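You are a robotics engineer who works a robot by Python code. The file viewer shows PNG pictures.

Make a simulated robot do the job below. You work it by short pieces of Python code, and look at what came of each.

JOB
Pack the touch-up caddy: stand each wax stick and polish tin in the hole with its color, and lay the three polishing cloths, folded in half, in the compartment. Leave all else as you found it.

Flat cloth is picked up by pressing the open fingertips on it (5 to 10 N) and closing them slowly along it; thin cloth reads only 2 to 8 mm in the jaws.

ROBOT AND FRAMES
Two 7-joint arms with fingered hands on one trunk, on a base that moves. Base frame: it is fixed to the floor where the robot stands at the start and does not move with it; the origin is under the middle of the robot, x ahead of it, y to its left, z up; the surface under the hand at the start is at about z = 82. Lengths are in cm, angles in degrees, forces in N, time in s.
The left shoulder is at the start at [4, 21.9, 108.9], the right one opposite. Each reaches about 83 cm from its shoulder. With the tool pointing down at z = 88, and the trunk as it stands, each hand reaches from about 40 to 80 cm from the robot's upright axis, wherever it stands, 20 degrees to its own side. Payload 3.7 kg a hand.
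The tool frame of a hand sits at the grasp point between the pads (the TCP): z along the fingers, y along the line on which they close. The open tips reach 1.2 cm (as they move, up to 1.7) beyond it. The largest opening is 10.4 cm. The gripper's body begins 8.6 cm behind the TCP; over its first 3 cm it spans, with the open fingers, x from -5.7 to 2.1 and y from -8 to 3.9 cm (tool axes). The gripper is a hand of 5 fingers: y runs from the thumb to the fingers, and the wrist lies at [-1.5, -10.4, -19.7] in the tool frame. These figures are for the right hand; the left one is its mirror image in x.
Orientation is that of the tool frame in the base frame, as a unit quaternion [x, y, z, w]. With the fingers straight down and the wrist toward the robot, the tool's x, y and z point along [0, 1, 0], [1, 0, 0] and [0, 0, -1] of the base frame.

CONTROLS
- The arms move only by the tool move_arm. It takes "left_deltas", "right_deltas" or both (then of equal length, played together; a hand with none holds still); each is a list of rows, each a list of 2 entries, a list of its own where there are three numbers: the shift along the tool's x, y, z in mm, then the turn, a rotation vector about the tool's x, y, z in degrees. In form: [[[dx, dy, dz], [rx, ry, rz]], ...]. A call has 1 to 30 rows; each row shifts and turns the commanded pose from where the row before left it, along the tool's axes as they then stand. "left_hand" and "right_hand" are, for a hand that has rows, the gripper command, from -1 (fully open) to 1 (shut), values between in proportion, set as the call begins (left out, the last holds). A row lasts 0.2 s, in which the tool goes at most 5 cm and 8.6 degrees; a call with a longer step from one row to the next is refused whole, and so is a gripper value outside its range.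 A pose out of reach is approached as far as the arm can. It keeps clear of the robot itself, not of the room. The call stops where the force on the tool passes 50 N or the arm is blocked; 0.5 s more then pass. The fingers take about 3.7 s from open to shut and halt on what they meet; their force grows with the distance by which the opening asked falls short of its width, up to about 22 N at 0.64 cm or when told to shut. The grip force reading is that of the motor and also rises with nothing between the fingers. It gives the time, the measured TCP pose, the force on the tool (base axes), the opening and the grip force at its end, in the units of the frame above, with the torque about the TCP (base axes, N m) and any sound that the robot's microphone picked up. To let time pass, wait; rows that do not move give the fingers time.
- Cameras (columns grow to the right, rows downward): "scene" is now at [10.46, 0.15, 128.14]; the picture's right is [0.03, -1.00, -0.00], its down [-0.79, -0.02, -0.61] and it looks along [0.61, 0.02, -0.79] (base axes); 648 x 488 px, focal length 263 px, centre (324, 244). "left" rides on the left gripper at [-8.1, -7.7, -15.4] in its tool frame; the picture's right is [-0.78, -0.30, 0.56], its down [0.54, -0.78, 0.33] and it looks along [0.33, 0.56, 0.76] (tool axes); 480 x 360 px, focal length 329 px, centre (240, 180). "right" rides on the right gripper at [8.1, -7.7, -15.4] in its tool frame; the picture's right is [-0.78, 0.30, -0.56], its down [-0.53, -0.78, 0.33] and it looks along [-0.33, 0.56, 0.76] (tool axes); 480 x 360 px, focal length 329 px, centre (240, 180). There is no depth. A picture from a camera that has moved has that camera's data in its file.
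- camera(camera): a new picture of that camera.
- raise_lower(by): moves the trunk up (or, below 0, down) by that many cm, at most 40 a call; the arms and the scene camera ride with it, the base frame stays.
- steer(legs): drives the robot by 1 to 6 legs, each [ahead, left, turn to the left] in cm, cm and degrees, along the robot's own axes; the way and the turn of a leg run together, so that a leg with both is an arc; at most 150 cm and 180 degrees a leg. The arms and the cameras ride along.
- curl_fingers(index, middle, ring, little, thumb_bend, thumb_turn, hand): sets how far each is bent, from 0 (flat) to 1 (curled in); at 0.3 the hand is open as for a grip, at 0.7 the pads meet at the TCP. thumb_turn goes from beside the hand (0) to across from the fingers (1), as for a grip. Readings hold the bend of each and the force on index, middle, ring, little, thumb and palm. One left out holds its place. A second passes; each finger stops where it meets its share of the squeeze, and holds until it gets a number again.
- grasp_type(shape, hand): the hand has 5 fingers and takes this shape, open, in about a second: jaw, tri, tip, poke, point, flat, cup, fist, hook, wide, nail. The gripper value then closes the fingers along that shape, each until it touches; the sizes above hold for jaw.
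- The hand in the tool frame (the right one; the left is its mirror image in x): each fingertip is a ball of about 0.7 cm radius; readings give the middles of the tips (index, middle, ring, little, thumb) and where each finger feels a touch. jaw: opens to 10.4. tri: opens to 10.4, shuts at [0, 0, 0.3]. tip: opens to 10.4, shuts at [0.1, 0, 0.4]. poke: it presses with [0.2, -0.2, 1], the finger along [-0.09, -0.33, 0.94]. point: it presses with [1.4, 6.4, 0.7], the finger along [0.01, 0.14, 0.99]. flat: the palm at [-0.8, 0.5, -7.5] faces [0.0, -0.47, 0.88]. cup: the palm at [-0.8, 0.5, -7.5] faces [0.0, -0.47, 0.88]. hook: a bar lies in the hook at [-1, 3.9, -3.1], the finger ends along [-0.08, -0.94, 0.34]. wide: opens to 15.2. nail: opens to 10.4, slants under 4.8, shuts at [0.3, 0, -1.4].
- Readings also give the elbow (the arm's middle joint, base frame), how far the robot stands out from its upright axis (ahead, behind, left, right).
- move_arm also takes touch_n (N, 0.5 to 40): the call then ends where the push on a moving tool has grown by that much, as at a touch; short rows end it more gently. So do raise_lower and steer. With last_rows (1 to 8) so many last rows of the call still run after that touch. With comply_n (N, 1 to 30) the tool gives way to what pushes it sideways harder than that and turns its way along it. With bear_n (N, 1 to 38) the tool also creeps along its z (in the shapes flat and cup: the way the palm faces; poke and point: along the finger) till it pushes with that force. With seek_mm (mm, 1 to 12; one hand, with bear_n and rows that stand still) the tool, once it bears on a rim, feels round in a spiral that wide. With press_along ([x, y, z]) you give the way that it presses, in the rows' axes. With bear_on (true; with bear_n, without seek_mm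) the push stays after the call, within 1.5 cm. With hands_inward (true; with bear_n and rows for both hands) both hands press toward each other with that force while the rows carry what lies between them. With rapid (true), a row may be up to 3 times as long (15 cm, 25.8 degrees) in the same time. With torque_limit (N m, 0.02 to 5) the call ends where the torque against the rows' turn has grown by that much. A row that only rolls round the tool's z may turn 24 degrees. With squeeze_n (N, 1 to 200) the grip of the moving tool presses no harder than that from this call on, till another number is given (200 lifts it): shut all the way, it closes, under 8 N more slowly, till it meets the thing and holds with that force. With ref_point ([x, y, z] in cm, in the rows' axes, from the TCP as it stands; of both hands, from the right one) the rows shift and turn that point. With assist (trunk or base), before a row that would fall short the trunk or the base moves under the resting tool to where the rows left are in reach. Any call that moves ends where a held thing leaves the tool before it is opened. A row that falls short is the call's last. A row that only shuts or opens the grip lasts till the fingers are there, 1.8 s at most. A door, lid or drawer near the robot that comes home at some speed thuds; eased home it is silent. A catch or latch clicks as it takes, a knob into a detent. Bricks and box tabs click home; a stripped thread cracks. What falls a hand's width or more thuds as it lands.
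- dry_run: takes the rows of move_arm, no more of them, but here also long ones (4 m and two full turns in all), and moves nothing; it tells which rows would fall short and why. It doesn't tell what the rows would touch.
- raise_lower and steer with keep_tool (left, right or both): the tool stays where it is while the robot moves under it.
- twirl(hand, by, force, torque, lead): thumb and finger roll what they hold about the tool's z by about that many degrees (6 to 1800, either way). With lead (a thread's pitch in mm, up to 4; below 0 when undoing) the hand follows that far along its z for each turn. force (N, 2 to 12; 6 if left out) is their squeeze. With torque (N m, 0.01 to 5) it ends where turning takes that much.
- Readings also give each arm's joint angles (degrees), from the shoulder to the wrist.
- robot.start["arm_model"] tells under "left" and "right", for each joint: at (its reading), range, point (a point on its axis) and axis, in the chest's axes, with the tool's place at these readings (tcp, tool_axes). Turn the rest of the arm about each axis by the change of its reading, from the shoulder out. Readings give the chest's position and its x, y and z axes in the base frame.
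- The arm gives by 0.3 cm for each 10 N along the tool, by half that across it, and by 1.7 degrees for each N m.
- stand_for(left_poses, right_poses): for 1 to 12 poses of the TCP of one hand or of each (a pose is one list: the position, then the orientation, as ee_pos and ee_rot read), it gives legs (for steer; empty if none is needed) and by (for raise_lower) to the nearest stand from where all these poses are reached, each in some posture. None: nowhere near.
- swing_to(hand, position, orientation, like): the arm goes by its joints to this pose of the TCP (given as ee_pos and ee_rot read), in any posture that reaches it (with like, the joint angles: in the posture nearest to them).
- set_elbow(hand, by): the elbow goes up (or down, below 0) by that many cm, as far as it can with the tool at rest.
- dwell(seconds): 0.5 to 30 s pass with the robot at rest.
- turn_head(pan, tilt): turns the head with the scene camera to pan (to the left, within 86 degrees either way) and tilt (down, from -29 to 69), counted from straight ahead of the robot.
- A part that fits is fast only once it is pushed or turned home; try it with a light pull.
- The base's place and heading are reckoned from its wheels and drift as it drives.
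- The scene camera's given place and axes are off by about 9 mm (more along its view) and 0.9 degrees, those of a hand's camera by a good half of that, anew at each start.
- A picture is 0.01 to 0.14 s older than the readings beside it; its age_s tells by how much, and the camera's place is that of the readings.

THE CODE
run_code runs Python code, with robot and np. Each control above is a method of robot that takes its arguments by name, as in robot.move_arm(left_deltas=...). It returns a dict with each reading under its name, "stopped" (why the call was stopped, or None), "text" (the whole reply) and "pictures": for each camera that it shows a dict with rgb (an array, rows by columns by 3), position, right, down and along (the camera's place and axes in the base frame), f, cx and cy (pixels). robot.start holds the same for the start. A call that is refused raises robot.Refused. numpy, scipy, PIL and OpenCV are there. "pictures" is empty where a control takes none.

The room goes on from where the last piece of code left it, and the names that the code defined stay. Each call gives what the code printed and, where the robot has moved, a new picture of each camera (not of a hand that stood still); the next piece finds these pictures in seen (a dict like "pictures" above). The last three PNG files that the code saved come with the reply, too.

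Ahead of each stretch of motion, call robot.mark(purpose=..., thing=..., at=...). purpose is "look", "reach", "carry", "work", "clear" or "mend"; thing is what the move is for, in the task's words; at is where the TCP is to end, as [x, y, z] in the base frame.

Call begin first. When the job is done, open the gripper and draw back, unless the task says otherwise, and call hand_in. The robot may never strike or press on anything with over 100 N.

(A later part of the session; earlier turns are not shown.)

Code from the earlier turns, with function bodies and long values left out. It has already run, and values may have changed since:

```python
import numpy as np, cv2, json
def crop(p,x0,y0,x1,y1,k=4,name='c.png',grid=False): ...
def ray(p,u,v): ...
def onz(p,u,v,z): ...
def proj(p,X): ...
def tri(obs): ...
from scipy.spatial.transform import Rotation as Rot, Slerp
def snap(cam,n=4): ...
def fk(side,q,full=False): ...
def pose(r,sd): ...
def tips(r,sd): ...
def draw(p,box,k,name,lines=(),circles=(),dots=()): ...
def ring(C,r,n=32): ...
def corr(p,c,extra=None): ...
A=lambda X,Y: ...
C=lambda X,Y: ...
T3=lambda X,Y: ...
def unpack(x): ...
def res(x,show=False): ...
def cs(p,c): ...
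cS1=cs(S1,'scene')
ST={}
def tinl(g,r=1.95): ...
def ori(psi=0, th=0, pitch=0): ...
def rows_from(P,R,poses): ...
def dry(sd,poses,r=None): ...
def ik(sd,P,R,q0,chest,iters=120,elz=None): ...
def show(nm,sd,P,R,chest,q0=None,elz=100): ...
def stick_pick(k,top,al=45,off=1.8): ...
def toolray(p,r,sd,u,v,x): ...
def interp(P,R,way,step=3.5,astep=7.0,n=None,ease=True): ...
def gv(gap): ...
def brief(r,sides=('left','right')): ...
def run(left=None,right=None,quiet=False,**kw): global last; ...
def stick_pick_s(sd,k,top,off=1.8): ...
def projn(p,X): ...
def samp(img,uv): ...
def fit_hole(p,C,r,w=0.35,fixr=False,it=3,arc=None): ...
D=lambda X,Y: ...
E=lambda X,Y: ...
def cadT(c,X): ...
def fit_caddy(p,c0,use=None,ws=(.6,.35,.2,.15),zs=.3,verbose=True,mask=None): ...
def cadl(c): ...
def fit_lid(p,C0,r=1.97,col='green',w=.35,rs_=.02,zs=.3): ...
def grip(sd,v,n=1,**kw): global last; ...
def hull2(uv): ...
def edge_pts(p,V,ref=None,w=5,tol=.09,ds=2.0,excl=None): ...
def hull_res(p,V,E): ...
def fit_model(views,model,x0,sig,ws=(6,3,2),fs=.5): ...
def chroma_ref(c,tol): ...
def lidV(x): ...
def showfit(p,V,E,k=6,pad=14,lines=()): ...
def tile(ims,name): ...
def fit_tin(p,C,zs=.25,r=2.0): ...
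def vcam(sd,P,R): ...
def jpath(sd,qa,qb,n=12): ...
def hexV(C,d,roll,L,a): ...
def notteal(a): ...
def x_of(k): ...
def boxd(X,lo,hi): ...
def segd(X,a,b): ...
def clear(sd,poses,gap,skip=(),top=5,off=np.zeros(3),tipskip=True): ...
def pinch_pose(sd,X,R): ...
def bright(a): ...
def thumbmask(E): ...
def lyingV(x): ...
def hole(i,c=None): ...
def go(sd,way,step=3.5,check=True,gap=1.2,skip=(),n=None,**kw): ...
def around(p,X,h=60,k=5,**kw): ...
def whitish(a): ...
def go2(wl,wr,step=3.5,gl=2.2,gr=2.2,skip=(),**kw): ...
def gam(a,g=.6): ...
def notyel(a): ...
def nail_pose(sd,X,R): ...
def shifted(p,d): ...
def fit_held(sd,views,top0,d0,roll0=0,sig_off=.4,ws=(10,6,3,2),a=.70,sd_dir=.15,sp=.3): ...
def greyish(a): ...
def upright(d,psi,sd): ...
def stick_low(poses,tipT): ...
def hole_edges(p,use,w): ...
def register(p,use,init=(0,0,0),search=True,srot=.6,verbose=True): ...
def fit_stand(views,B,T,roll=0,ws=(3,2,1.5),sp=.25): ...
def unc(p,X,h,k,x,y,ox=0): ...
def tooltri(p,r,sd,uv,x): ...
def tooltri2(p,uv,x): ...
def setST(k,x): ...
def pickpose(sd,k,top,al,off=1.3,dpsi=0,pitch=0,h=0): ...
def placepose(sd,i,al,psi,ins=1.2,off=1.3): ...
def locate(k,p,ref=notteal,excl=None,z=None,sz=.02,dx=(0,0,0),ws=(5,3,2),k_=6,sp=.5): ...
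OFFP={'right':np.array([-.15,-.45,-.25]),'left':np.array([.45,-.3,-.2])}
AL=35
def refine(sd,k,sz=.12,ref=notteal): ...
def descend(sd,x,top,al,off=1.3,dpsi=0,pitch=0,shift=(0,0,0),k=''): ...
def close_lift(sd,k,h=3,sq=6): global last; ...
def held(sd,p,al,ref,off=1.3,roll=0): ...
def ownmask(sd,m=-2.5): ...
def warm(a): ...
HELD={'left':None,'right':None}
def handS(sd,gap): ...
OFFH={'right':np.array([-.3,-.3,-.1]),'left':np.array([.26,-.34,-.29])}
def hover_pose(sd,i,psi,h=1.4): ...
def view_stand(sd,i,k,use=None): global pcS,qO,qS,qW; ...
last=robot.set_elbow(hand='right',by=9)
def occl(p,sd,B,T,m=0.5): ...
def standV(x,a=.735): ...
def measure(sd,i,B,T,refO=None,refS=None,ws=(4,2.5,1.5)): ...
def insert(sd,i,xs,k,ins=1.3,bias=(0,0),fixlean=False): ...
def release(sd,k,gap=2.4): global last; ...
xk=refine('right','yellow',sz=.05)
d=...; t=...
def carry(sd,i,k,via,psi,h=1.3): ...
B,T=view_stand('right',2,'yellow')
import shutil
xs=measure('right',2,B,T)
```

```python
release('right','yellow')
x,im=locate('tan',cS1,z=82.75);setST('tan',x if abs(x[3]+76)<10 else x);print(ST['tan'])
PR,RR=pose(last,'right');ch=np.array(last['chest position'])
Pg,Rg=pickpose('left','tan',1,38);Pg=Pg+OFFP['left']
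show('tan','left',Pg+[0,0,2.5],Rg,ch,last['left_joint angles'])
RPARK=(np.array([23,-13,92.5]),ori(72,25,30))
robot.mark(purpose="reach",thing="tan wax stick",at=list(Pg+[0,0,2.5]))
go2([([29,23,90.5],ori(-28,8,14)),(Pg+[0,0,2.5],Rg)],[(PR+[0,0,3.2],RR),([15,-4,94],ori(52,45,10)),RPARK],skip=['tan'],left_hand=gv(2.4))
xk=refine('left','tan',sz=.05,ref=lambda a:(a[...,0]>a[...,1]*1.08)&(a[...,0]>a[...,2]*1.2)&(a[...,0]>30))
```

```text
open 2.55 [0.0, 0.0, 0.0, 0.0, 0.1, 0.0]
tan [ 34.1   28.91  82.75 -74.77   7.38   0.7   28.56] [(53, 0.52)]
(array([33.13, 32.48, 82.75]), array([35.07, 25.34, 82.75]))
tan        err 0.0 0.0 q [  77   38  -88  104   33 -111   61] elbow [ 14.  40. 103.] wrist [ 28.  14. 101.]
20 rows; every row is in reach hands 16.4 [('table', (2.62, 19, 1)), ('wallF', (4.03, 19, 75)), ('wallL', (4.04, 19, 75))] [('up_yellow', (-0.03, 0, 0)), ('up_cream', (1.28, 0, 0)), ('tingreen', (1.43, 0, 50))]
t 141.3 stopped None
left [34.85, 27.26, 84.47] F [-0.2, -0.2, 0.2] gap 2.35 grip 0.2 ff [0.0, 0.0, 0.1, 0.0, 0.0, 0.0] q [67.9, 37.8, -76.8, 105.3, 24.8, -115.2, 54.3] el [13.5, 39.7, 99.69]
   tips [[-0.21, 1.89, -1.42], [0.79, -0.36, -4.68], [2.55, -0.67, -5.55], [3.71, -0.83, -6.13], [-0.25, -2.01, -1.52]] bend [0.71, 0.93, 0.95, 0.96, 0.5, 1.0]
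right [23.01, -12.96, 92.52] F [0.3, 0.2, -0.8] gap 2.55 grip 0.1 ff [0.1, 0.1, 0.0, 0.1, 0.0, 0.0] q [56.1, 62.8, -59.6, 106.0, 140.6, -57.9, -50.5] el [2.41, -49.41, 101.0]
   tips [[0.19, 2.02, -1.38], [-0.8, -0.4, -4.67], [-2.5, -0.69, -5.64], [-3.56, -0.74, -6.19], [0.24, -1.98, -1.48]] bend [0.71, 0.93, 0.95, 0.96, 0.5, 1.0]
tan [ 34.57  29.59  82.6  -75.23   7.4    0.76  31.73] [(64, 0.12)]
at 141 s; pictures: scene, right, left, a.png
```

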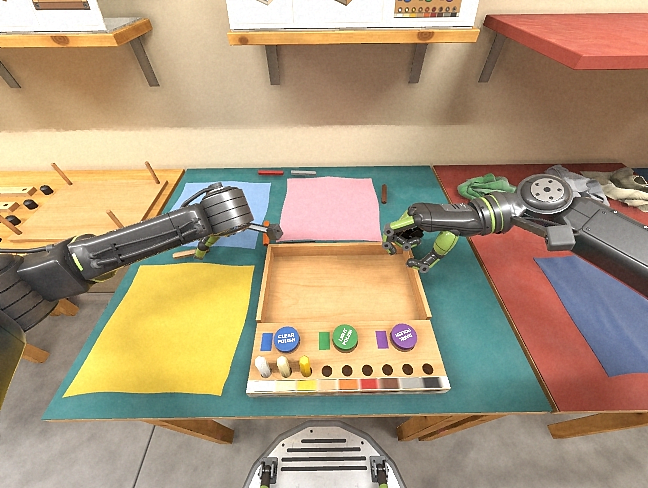

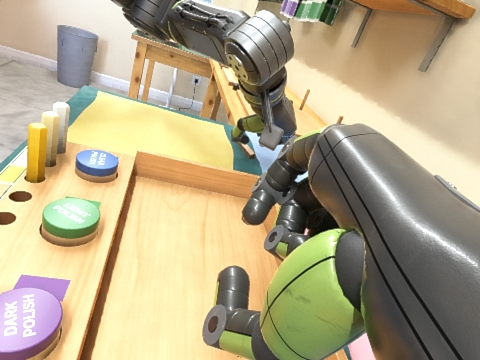

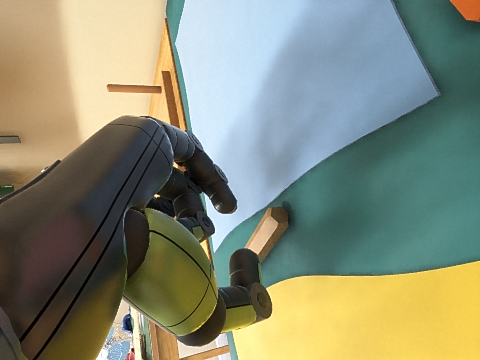

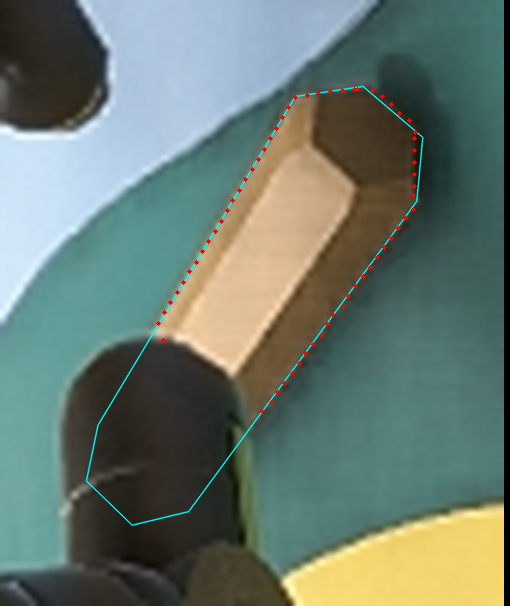

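```python
descend('left',xk+[0,0,.05,0,0,0,0],1,37,off=1.25,k='tan')
if last['stopped']:
    pH=close_lift('left','tan',h=2.4);t,d,ro,ims=held('left',pH,33,lambda a:(a[...,0]>a[...,1]*1.08)&(a[...,0]>a[...,2]*1.3)&(a[...,0]>40),off=1.25);tile(ims,'b.png')
```

```text
aim [34.93 28.25 81.94]
t 143.6 stopped stopped in row 7 (left hand): the force on the tool changed by as much as was asked; the commanded pose now lies on the row's line, as far along as the tool got
left [35.0, 28.24, 82.2] F [0.3, 0.2, 0.7] gap 2.35 grip 0.1 ff [0.1, 0.0, 0.1, 0.0, 0.3, 0.0] q [65.3, 39.6, -77.1, 104.9, 23.1, -111.1, 55.0] el [12.51, 40.49, 98.79]
   tips [[-0.21, 1.89, -1.42], [0.79, -0.36, -4.68], [2.55, -0.67, -5.55], [3.71, -0.83, -6.13], [-0.25, -2.01, -1.52]] bend [0.71, 0.93, 0.95, 0.96, 0.5, 1.0]
shut 1.04 [5.2, 0.0, 0.0, 0.0, 5.3, 0.0] [1.4, 0.7, 1.9] [[-0.21, 0.69, -1.1], None, None, None, [-0.2, -0.8, -1.05]]
t 146.3 stopped None
left [34.94, 28.31, 84.62] F [-0.1, 0.0, -0.1] gap 0.95 grip 2.9 ff [3.5, 0.1, 0.1, 0.1, 3.6, 0.0] q [67.3, 40.0, -75.4, 106.3, 24.8, -113.4, 53.2] el [12.71, 40.7, 99.7]
   tips [[-0.35, 1.11, -1.36], [0.8, -0.22, -5.52], [2.49, -0.62, -6.17], [3.71, -0.66, -6.64], [-0.32, -1.45, -1.47]] bend [0.74, 0.98, 0.99, 1.0, 0.5, 1.0]
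[[-0.26, 0.62, -1.17], None, None, None, [-0.26, -0.79, -1.14]]
top [-1.9   0.03 -1.92] dir [0.84 0.   0.55] alpha 33.3 side 0.1 roll -6 offs [] [(64, 0.19)]
at 146 s; pictures: scene, left, a.png, b.png
```

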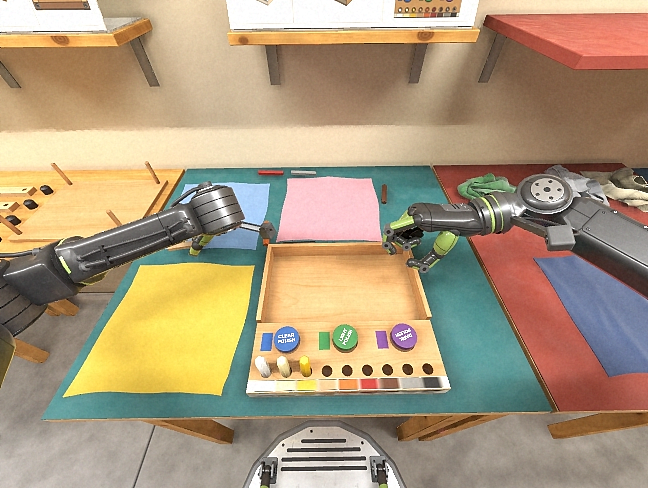

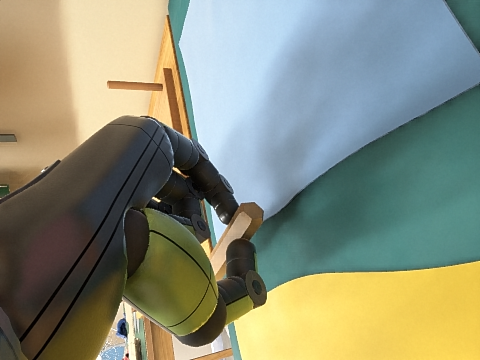

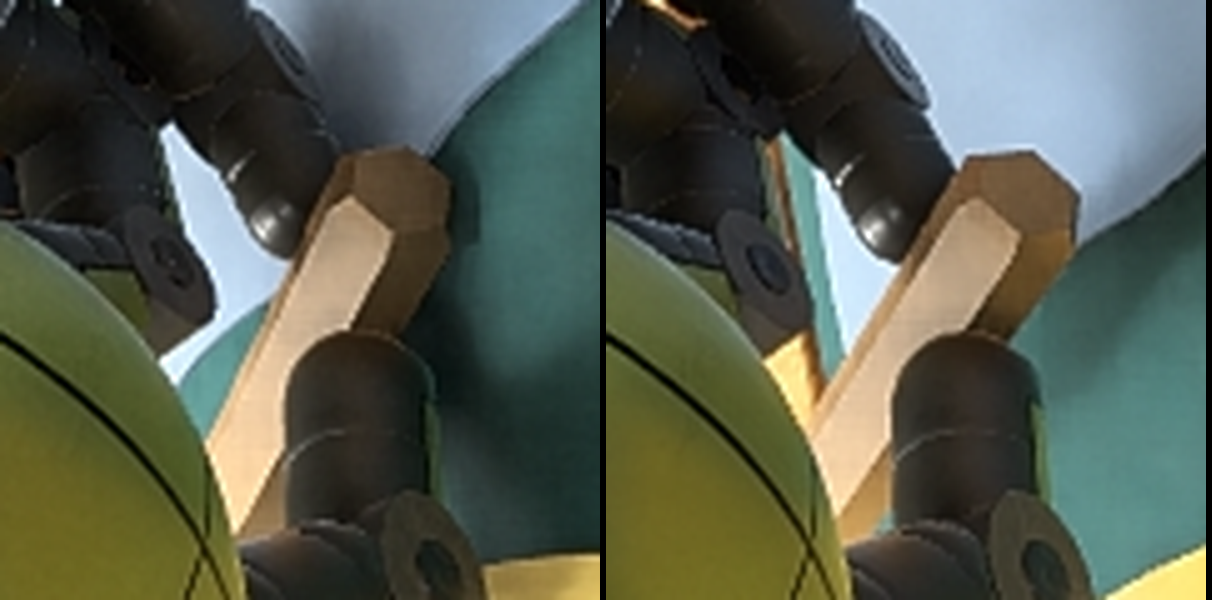

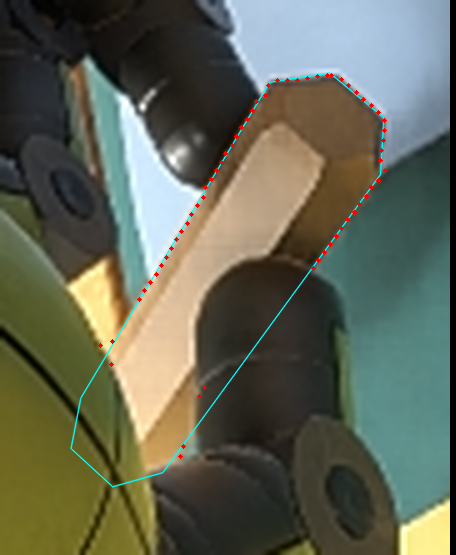

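```python
P,R=pose(last,'left');X=P+R@[0,0,-1.4]
tile([around(cs(snap('right',4),'right'),X,35,10),around(cs(snap('scene',4),'scene'),X,35,10)],'a.png')
```

```text
at 146 s; pictures: a.png
```

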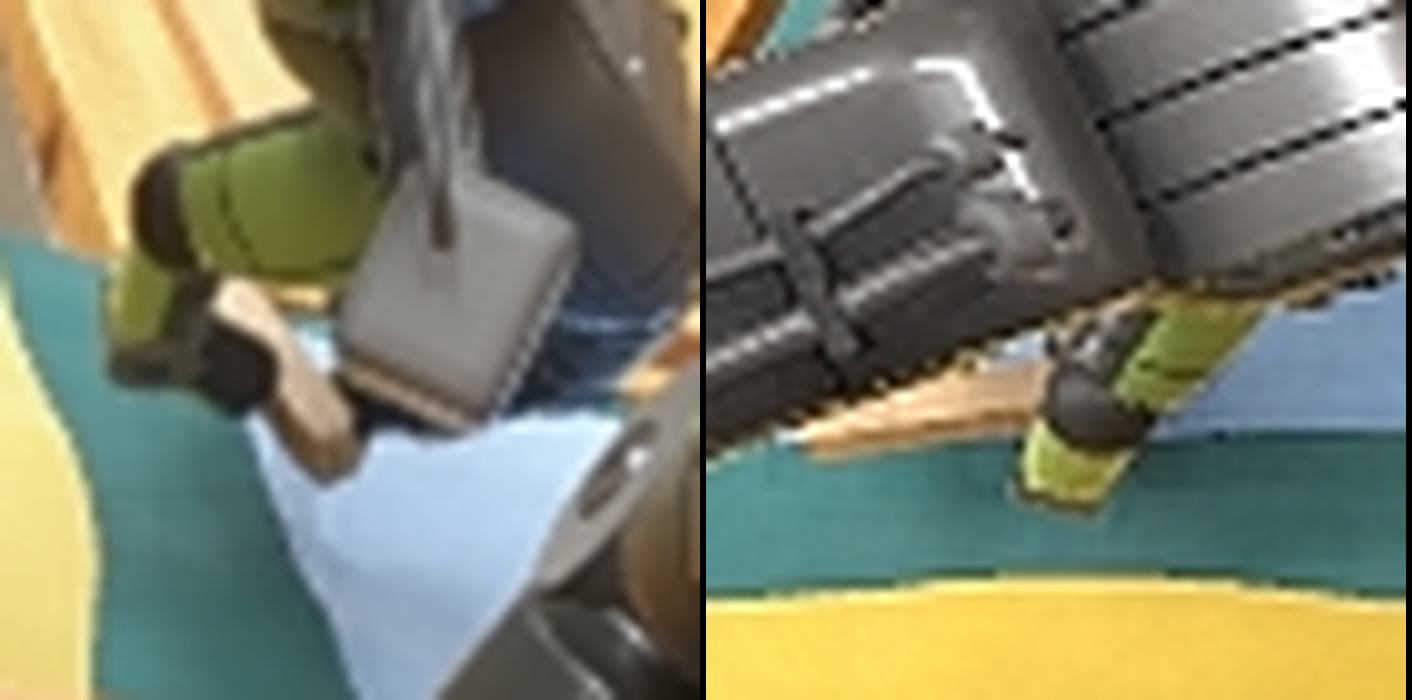

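```python
HELD['left']=(t,d);OFFH['left']=np.array([.3,-.25,-.3])
Pp,Rp=hover_pose('left',3,-43,1.3)
RP2=(np.array([22.5,-15,92.5]),ori(82,25,30))
v=vcam('right',*RP2);print([np.round(proj(v,hole(i)+[0,0,z])) for i in(3,5) for z in(0,8)])
robot.mark(purpose="carry",thing="tan wax stick",at=list(Pp))
go2([([32,22,89.5],ori(2,15)),([22,8,94],ori(-25,-25)),(Pp+[3.5,.5,2.2],upright(d,-42,'left')@Rot.from_euler('y',7,degrees=True).as_matrix()),(Pp+[.3,0,.9],Rp),(Pp,Rp)],[RP2],gl=1.0)
B,T=view_stand('left',3,'tan');shutil.copy('a.png','b.png')
xs=measure('left',3,B,T)
```

```text
[array([ 85., 178.]), array([ 93., 102.]), array([ 51., 211.]), array([ 57., 122.])]
18 rows; every row is in reach hands 12.6 [('up_yellow', (0.78, 17, 13)), ('block', (0.92, 17, 86)), ('up_cream', (1.7, 17, 17))] [('wallR', (5.44, 0, 15)), ('table', (8.2, 0, 0)), ('block', (8.54, 0, 15))]
t 150.3 stopped None
left [8.31, -1.36, 90.7] F [-0.2, -0.1, 0.0] gap 0.95 grip 2.9 ff [3.4, 0.1, 0.1, 0.0, 3.4, 0.0] q [28.8, 45.1, -44.0, 138.6, 82.6, -54.0, 44.4] el [1.49, 43.39, 89.29]
   tips [[-0.35, 1.11, -1.36], [0.8, -0.22, -5.52], [2.49, -0.62, -6.17], [3.71, -0.66, -6.64], [-0.32, -1.45, -1.47]] bend [0.74, 0.98, 0.99, 1.0, 0.5, 1.0]
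right [22.59, -14.99, 92.49] F [0.3, 0.3, -0.8] gap 2.55 grip 0.0 ff [0.0, 0.0, 0.1, 0.1, 0.1, 0.0] q [57.7, 59.1, -58.9, 97.9, 142.6, -72.1, -55.3] el [4.1, -48.3, 100.49]
   tips [[0.19, 2.02, -1.38], [-0.8, -0.4, -4.67], [-2.5, -0.69, -5.64], [-3.56, -0.74, -6.19], [0.24, -1.98, -1.48]] bend [0.71, 0.93, 0.95, 0.96, 0.5, 1.0]
reg [ 0.45  0.59 -0.09 -0.24 -0.22 -0.23 -0.08] {'s3': 29, 's4': 31, 's5': 31, 's6': 27} med px 0.1
reg [ 0.02 -0.   -0.05 -0.12 -0.04 -0.06 -0.04] {'s3': 21, 's4': 32, 's5': 32, 's6': 32, 's7': 30, 's8': 32} med px 0.11
pred foot [ 8.4  -0.73 86.24] hole [ 8.43 -0.76 84.94]
foot [ 8.43 -0.26 86.49] lean deg [ 1.09 -2.31] roll -4 [(83, 0.16), (29, 0.53)]
to hole [-0.01 -0.5  -1.55]
at 150 s; pictures: scene, right, left, b.png, a.png
```

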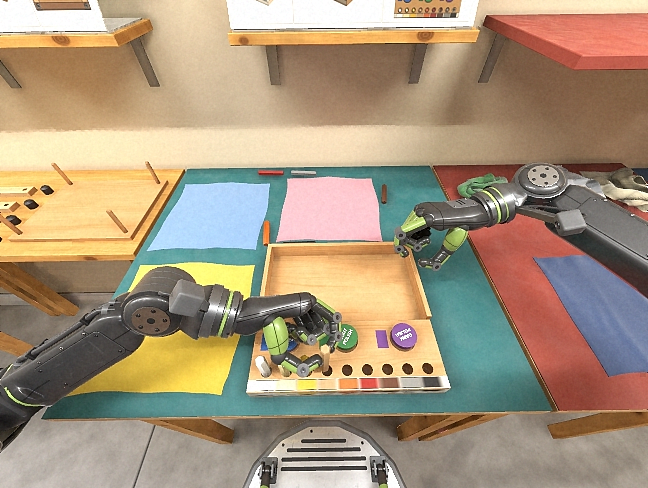

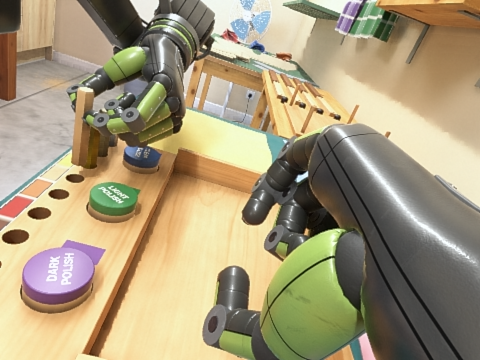

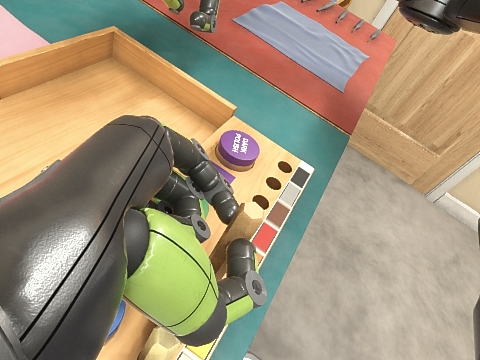

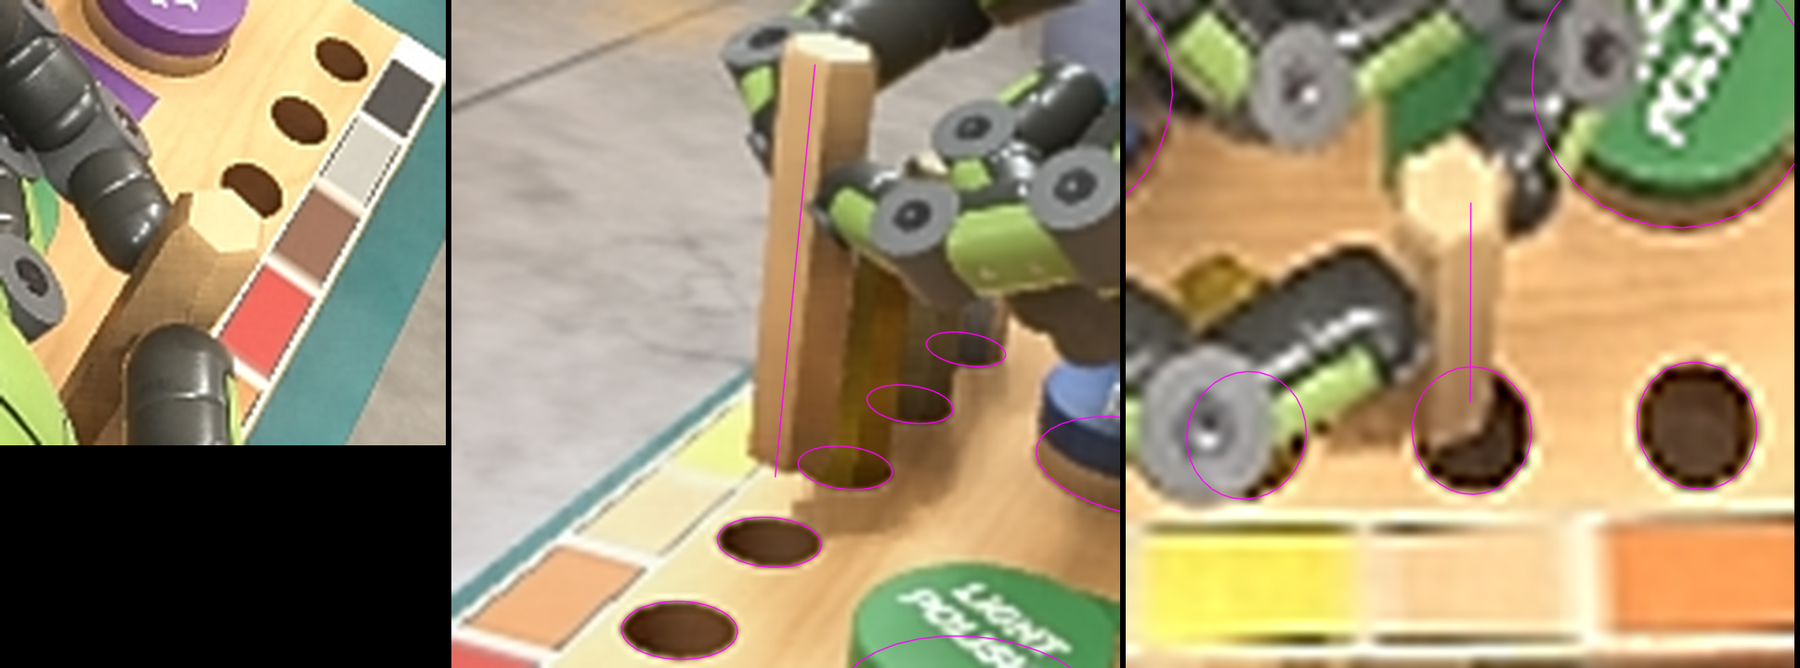

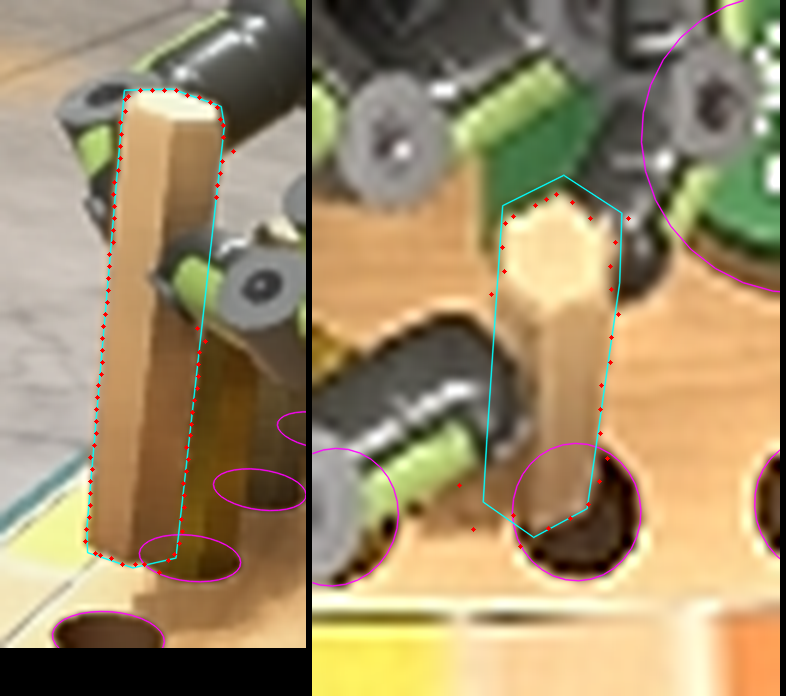

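```python
robot.mark(purpose="carry",thing="tan wax stick",at=last['left_ee_pos'])
last=robot.set_elbow(hand='left',by=9);brief(last,['left'])
OFFH['left']=np.array([.3,-.6,-.5])
B,T=view_stand('left',3,'tan');shutil.copy('a.png','b.png')
xs=measure('left',3,B,T,ws=(2.5,1.5,1.2))
```

```text
t 151.5 stopped None
left [8.4, -1.42, 90.74] F [-0.3, 0.0, -0.1] gap 0.95 grip 3.1 ff [3.4, 0.0, 0.0, 0.0, 3.5, 0.0] q [55.3, 55.4, -74.1, 138.7, 86.0, -33.2, 47.8] el [5.52, 46.79, 98.39]
   tips [[-0.35, 1.11, -1.36], [0.8, -0.22, -5.52], [2.49, -0.62, -6.17], [3.71, -0.66, -6.64], [-0.32, -1.45, -1.47]] bend [0.74, 0.98, 0.99, 1.0, 0.5, 1.0]
reg [ 0.42  0.65 -0.14 -0.12 -0.2  -0.29 -0.08] {'s3': 27, 's4': 20, 's5': 25, 's6': 25} med px 0.11
reg [ 0.01  0.   -0.04 -0.03 -0.04 -0.04 -0.05] {'s3': 21, 's4': 32, 's5': 31, 's6': 32, 's7': 29, 's8': 32} med px 0.1
pred foot [ 8.5  -0.43 86.48] hole [ 8.43 -0.76 84.94]
foot [ 8.46 -0.2  86.48] lean deg [ 1.4  -3.33] roll -2 [(83, 0.16), (33, 0.48)]
to hole [-0.03 -0.56 -1.53]
at 152 s; pictures: scene, b.png, a.png
```

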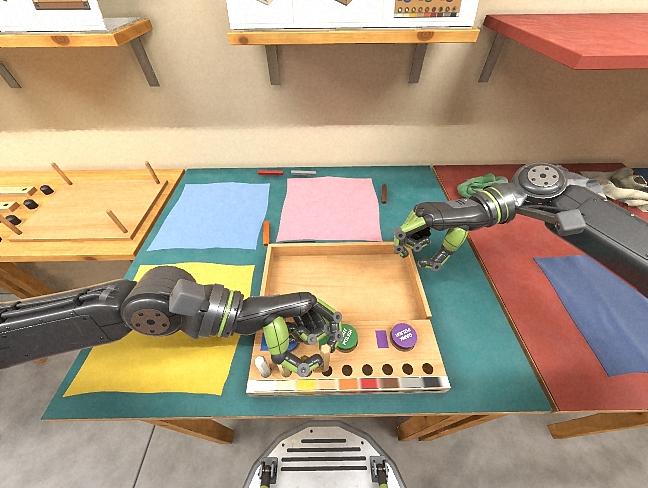

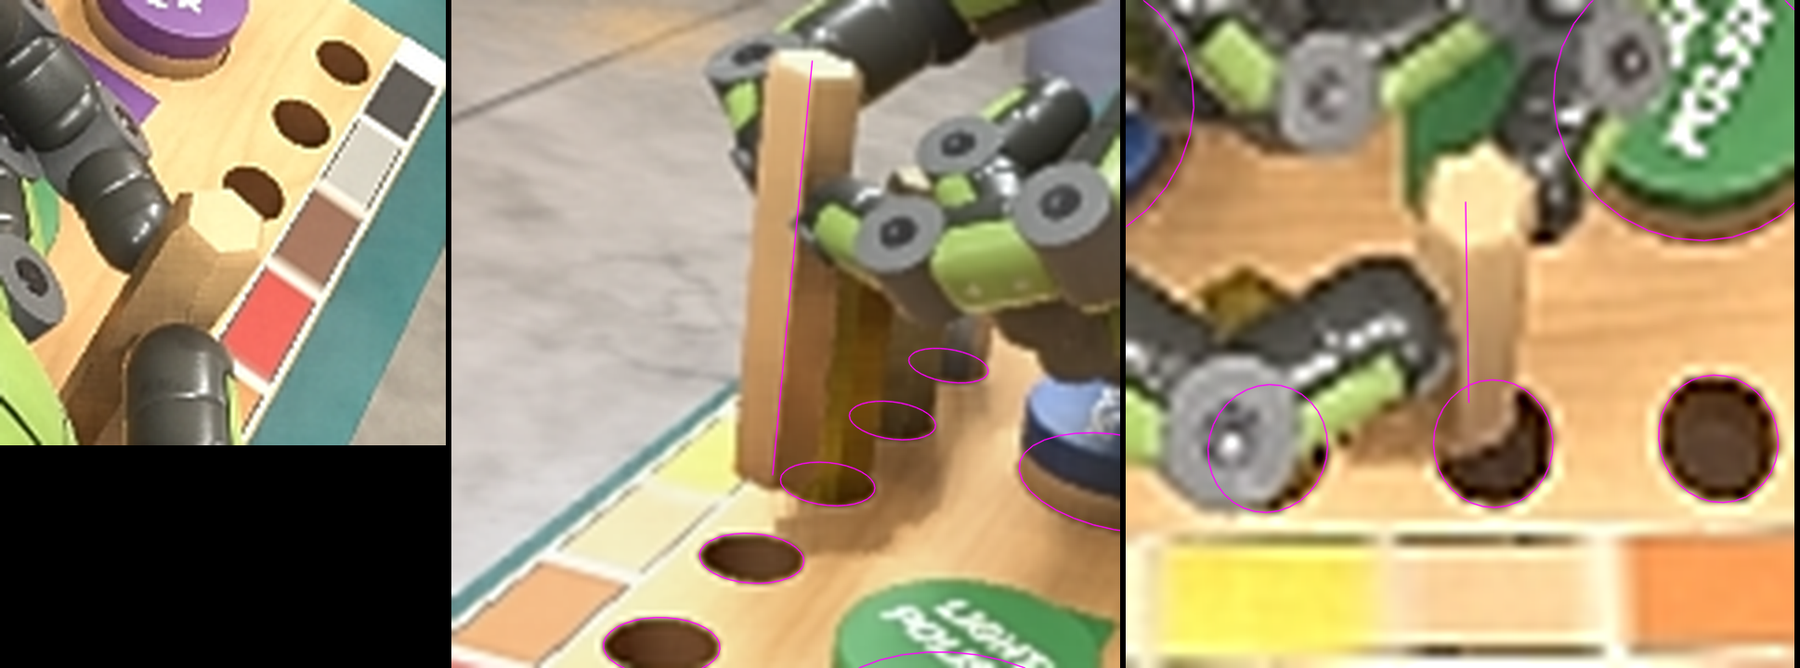

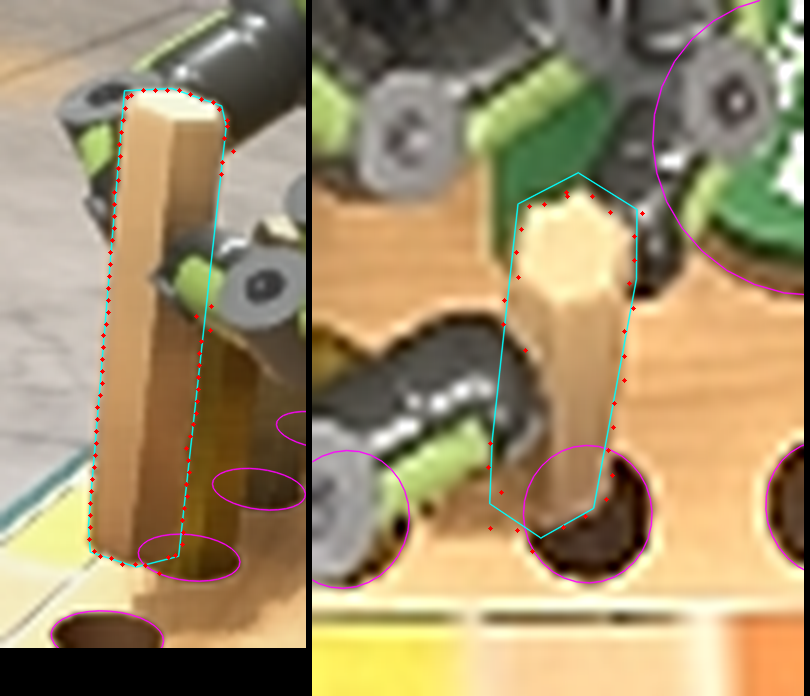

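```python
xs2=xs.copy();xs2[1]=-.31
insert('left',3,xs2,'tan',ins=.9)
```

```text
[('up_yellow', (-0.28, 8, 13)), ('up_cream', (-0.09, 8, 19)), ('tinblue', (0.81, 8, 51)), ('up_white', (1.59, 8, 21))]
t 154.4 stopped stopped in row 9 (left hand): the force on the tool changed by as much as was asked; the commanded pose now lies on the row's line, as far along as the tool got
left [8.34, -1.87, 88.33] F [-0.4, 0.3, 1.5] gap 0.95 grip 3.3 ff [3.3, 0.1, 0.0, 0.2, 4.6, 0.1] q [52.2, 54.0, -76.0, 136.7, 82.8, -31.8, 46.0] el [5.31, 46.38, 97.09]
   tips [[-0.35, 1.11, -1.36], [0.8, -0.22, -5.52], [2.49, -0.62, -6.17], [3.71, -0.66, -6.64], [-0.32, -1.45, -1.47]] bend [0.74, 0.98, 0.99, 1.0, 0.5, 1.0]
went down 2.41 of 2.43
at 154 s; pictures: scene, left, a.png
```

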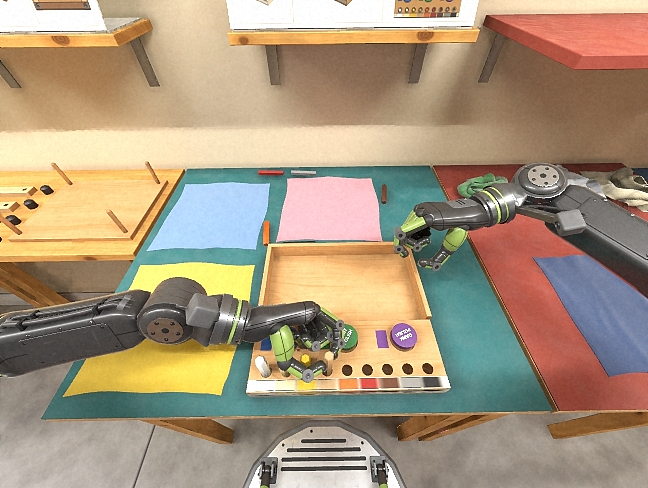

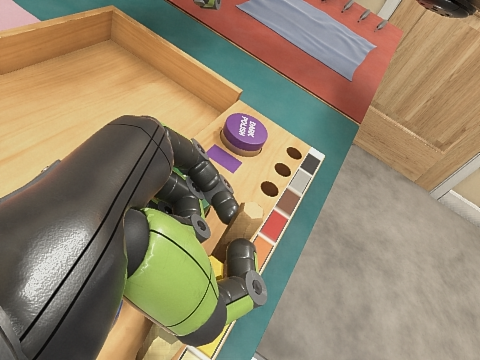

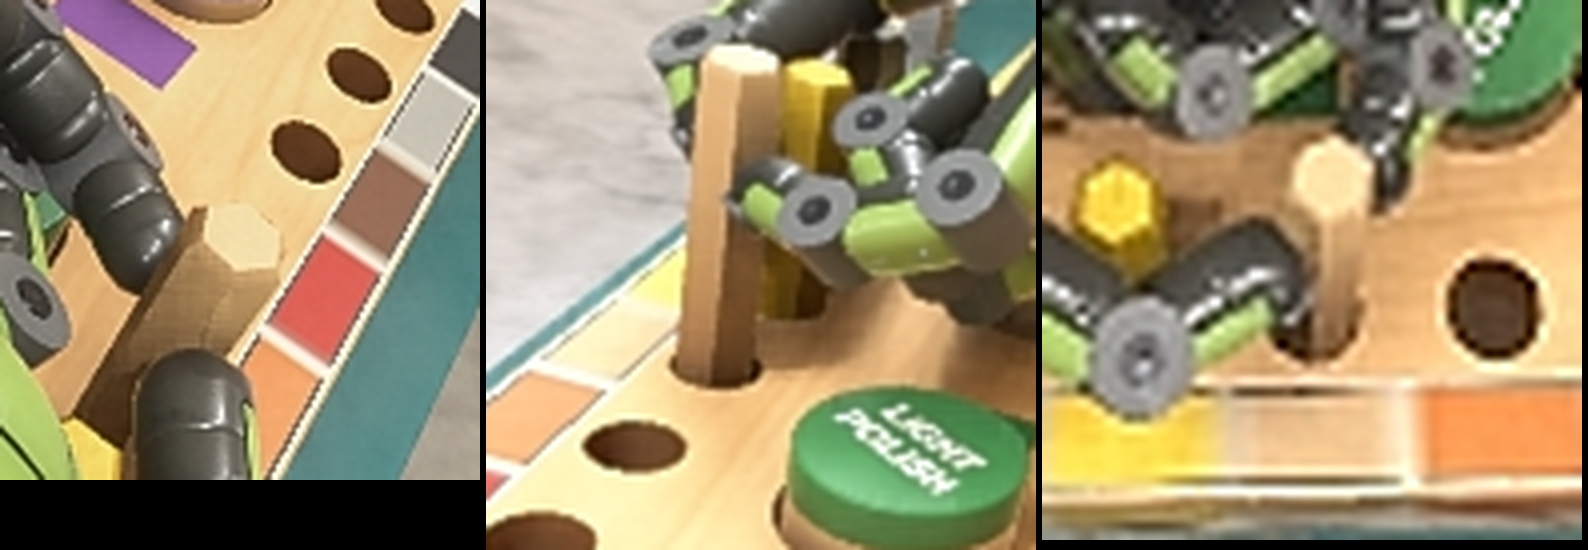

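```python
release('left','tan',gap=2.1)
PL,RL=pose(last,'left');OFFP['left']=np.array([.5,.1,-.1])
for al in(30,33,36): print(al,clear('left',[pickpose('left','orange',1,al,off=1.4)],2.2,['orange'],4))
Pg,Rg=pickpose('left','orange',1,33,off=1.4);Pg=Pg+OFFP['left']
robot.mark(purpose="reach",thing="orange wax stick",at=list(Pg+[0,0,2.5]))
go('left',[(PL+[0,0,3.4],RL),([19,4,94.5],ori(-55,-32)),([32,11,90],ori(-75,12)),(Pg+[0,0,2.5],Rg)],gap=2.2,skip=['orange'],left_hand=gv(2.3))
xk=refine('left','orange',sz=.05,ref=lambda a:(a[...,0]>a[...,1]*1.4)&(a[...,0]>a[...,2]*1.9)&(a[...,0]>25))
```

```text
open 2.32 [0.0, 0.0, 0.1, 0.1, 1.5, 0.1]
30 [('table', (0.36, 0, 1)), ('black', (0.36, 0, 4)), ('wallF', (0.71, 0, 9)), ('wallL', (0.94, 0, 10))]
33 [('black', (0.29, 0, 4)), ('table', (0.34, 0, 1)), ('wallF', (0.46, 0, 9)), ('wallL', (0.7, 0, 10))]
36 [('wallF', (0.21, 0, 9)), ('black', (0.21, 0, 4)), ('table', (0.33, 0, 1)), ('wallL', (0.47, 0, 10))]
17 rows; every row is in reach [('up_tan', (0.58, 0, 12)), ('up_yellow', (0.95, 0, 13)), ('up_cream', (1.86, 0, 17))]
t 159.5 stopped None
left [38.95, 12.83, 84.39] F [0.1, -0.3, 0.1] gap 2.38 grip 0.0 ff [0.1, 0.0, 0.0, 0.0, 0.0, 0.0] q [66.3, 49.7, -72.6, 106.0, 68.9, -45.2, -38.5] el [9.41, 44.79, 100.8]
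   tips [[-0.16, 1.94, -1.43], [0.88, -0.45, -4.7], [2.56, -0.73, -5.5], [3.65, -0.8, -6.22], [-0.24, -2.05, -1.43]] bend [0.72, 0.93, 0.95, 0.96, 0.5, 1.0]
orange [  40.84   12.71   82.69 -173.5     7.4     0.75   31.63] [(71, 0.13)]
at 159 s; pictures: scene, left, a.png
```

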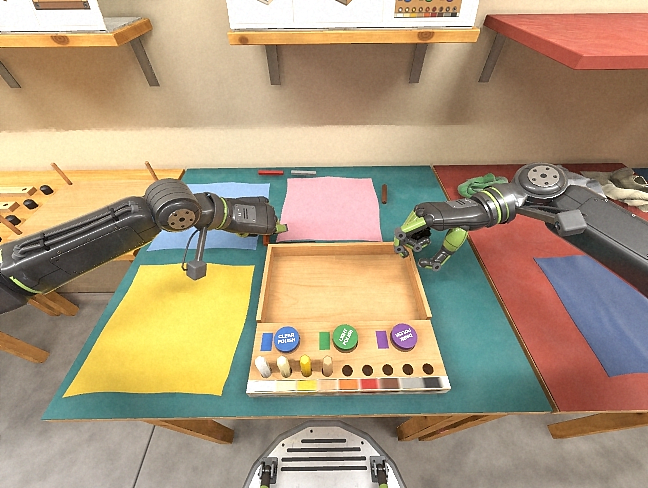

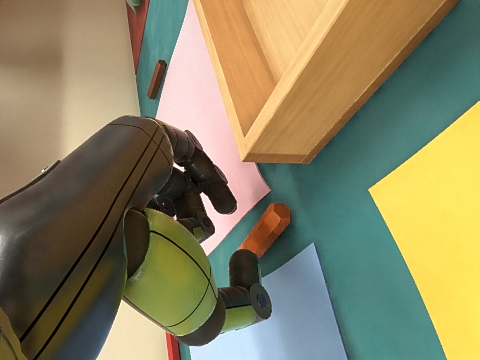

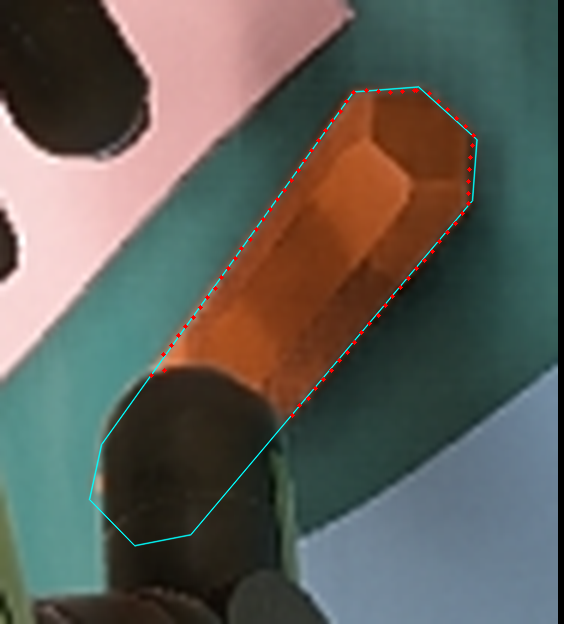

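```python
descend('left',xk,1,33,off=1.05,k='orange')
print(last.get('left_touch'))
if last['stopped'] and last['left_ee_pos'][2]<82.35:
    pH=close_lift('left','orange',h=3);t,d,ro,ims=held('left',pH,30,lambda a:(a[...,0]>a[...,1]*1.45)&(a[...,0]>a[...,2]*2.0)&(a[...,0]>35),off=1.3);tile(ims,'b.png')
```

```text
aim [39.2  12.52 81.9 ]
t 161.7 stopped stopped in row 8 (left hand): the force on the tool changed by as much as was asked; the commanded pose now lies on the row's line, as far along as the tool got
left [39.2, 12.49, 82.04] F [0.6, 0.0, 1.0] gap 2.38 grip 0.1 ff [0.1, 0.1, 0.0, 0.0, 0.7, 0.0] q [64.9, 48.7, -75.0, 104.3, 66.2, -41.9, -37.9] el [9.5, 44.42, 100.1]
   tips [[-0.16, 1.94, -1.43], [0.88, -0.45, -4.7], [2.56, -0.73, -5.5], [3.65, -0.8, -6.22], [-0.13, -1.87, -1.49]] bend [0.71, 0.93, 0.95, 0.96, 0.5, 1.0]
[None, None, None, None, [-0.85, -1.35, -0.8]]
shut 1.09 [3.0, 0.0, 0.0, 0.0, 2.2, 0.0] [0.3, -0.7, 1.1] [[-0.41, 0.55, -1.24], None, None, None, [-0.44, -0.86, -1.32]]
t 164.9 stopped None
left [39.2, 12.58, 85.01] F [0.2, -0.1, 0.2] gap 1.09 grip 3.6 ff [2.4, 0.0, 0.0, 0.1, 2.3, 0.1] q [67.9, 49.3, -73.5, 105.8, 69.0, -45.4, -37.8] el [9.68, 44.61, 101.3]
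   tips [[-0.34, 1.11, -1.38], [0.78, -0.4, -5.29], [2.5, -0.64, -6.05], [3.58, -0.66, -6.63], [-0.29, -1.57, -1.51]] bend [0.74, 0.97, 0.99, 1.0, 0.5, 1.0]
[[-0.45, 0.68, -1.31], None, None, None, [-0.31, -0.87, -1.29]]
top [-1.43 -0.18 -1.88] dir [0.82 0.01 0.57] alpha 34.8 side 0.3 roll -1 offs [] [(61, 0.14)]
at 165 s; pictures: scene, left, a.png, b.png
```

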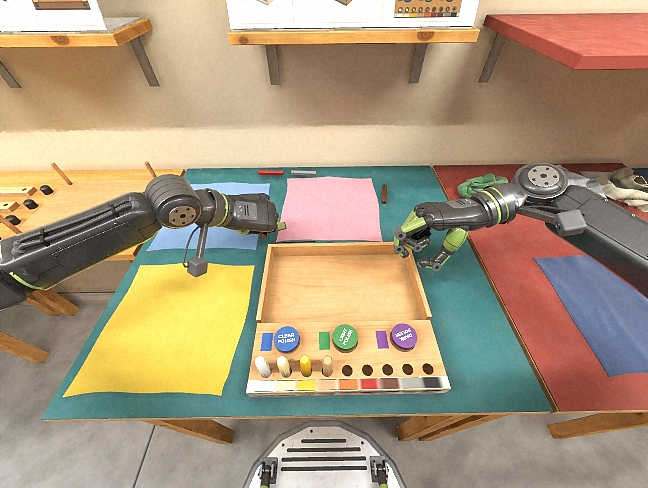

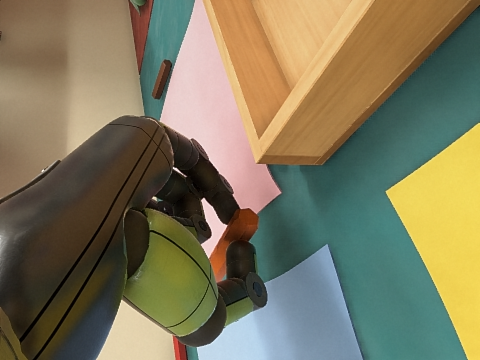

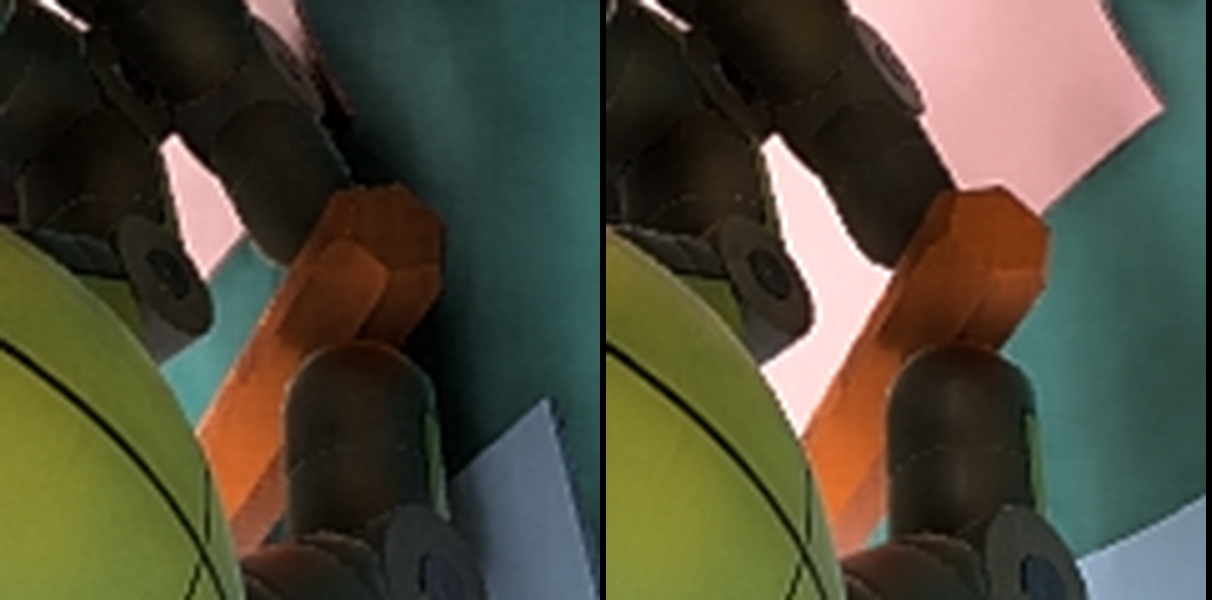

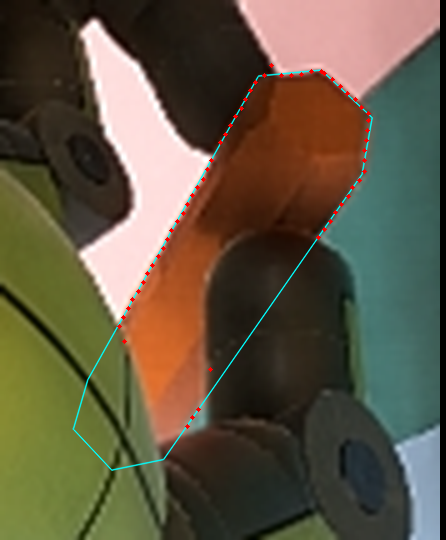

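```python
def carryL(i,k,via,psi=-41):
    t,d=HELD['left'];Pp,Rp=hover_pose('left',i,psi,1.3)
    robot.mark(purpose="carry",thing=k+" wax stick",at=list(Pp))
    go('left',via+[(Pp+[3.5,.5,2.2],upright(d,psi-3,'left')@Rot.from_euler('y',7,degrees=True).as_matrix()),(Pp+[.3,0,.9],Rp),(Pp,Rp)],gap=1.0)
HELD['left']=(t,d);OFFH['left']=np.array([.3,-.68,-.5])
carryL(4,'orange',[([33,10,90.5],ori(-75,14)),([21,2,94],ori(-56,-25))])
B,T=view_stand('left',4,'orange');shutil.copy('a.png','b.png')
xs=measure('left',4,B,T,ws=(3,2,1.2))
```

```text
16 rows; every row is in reach [('block', (0.72, 15, 86)), ('tingreen', (1.25, 14, 86)), ('up_tan', (1.26, 15, 13))]
t 168.6 stopped None
left [8.37, -5.16, 90.98] F [0.0, 0.1, -0.1] gap 1.09 grip 2.7 ff [2.2, 0.0, 0.0, 0.0, 2.1, 0.1] q [53.6, 45.8, -71.8, 139.1, 68.8, -39.6, 65.5] el [8.31, 43.2, 95.7]
   tips [[-0.34, 1.11, -1.38], [0.78, -0.4, -5.29], [2.5, -0.64, -6.05], [3.58, -0.66, -6.63], [-0.29, -1.57, -1.51]] bend [0.74, 0.97, 0.99, 1.0, 0.5, 1.0]
reg [ 0.45  0.6  -0.06 -0.29 -0.06 -0.26 -0.06] {'s4': 32, 's5': 31, 's6': 27} med px 0.08
reg [ 0.01  0.   -0.02  0.04 -0.04 -0.04 -0.02] {'s4': 20, 's5': 31, 's6': 32, 's7': 29, 's8': 32} med px 0.11
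pred foot [ 8.39 -3.81 86.33] hole [ 8.43 -3.83 84.94]
foot [ 8.44 -3.92 86.37] lean deg [ 1.52 -3.77] roll 53 [(91, 0.18), (32, 0.4)]
to hole [-0.01  0.09 -1.43]
at 169 s; pictures: scene, left, b.png, a.png
```

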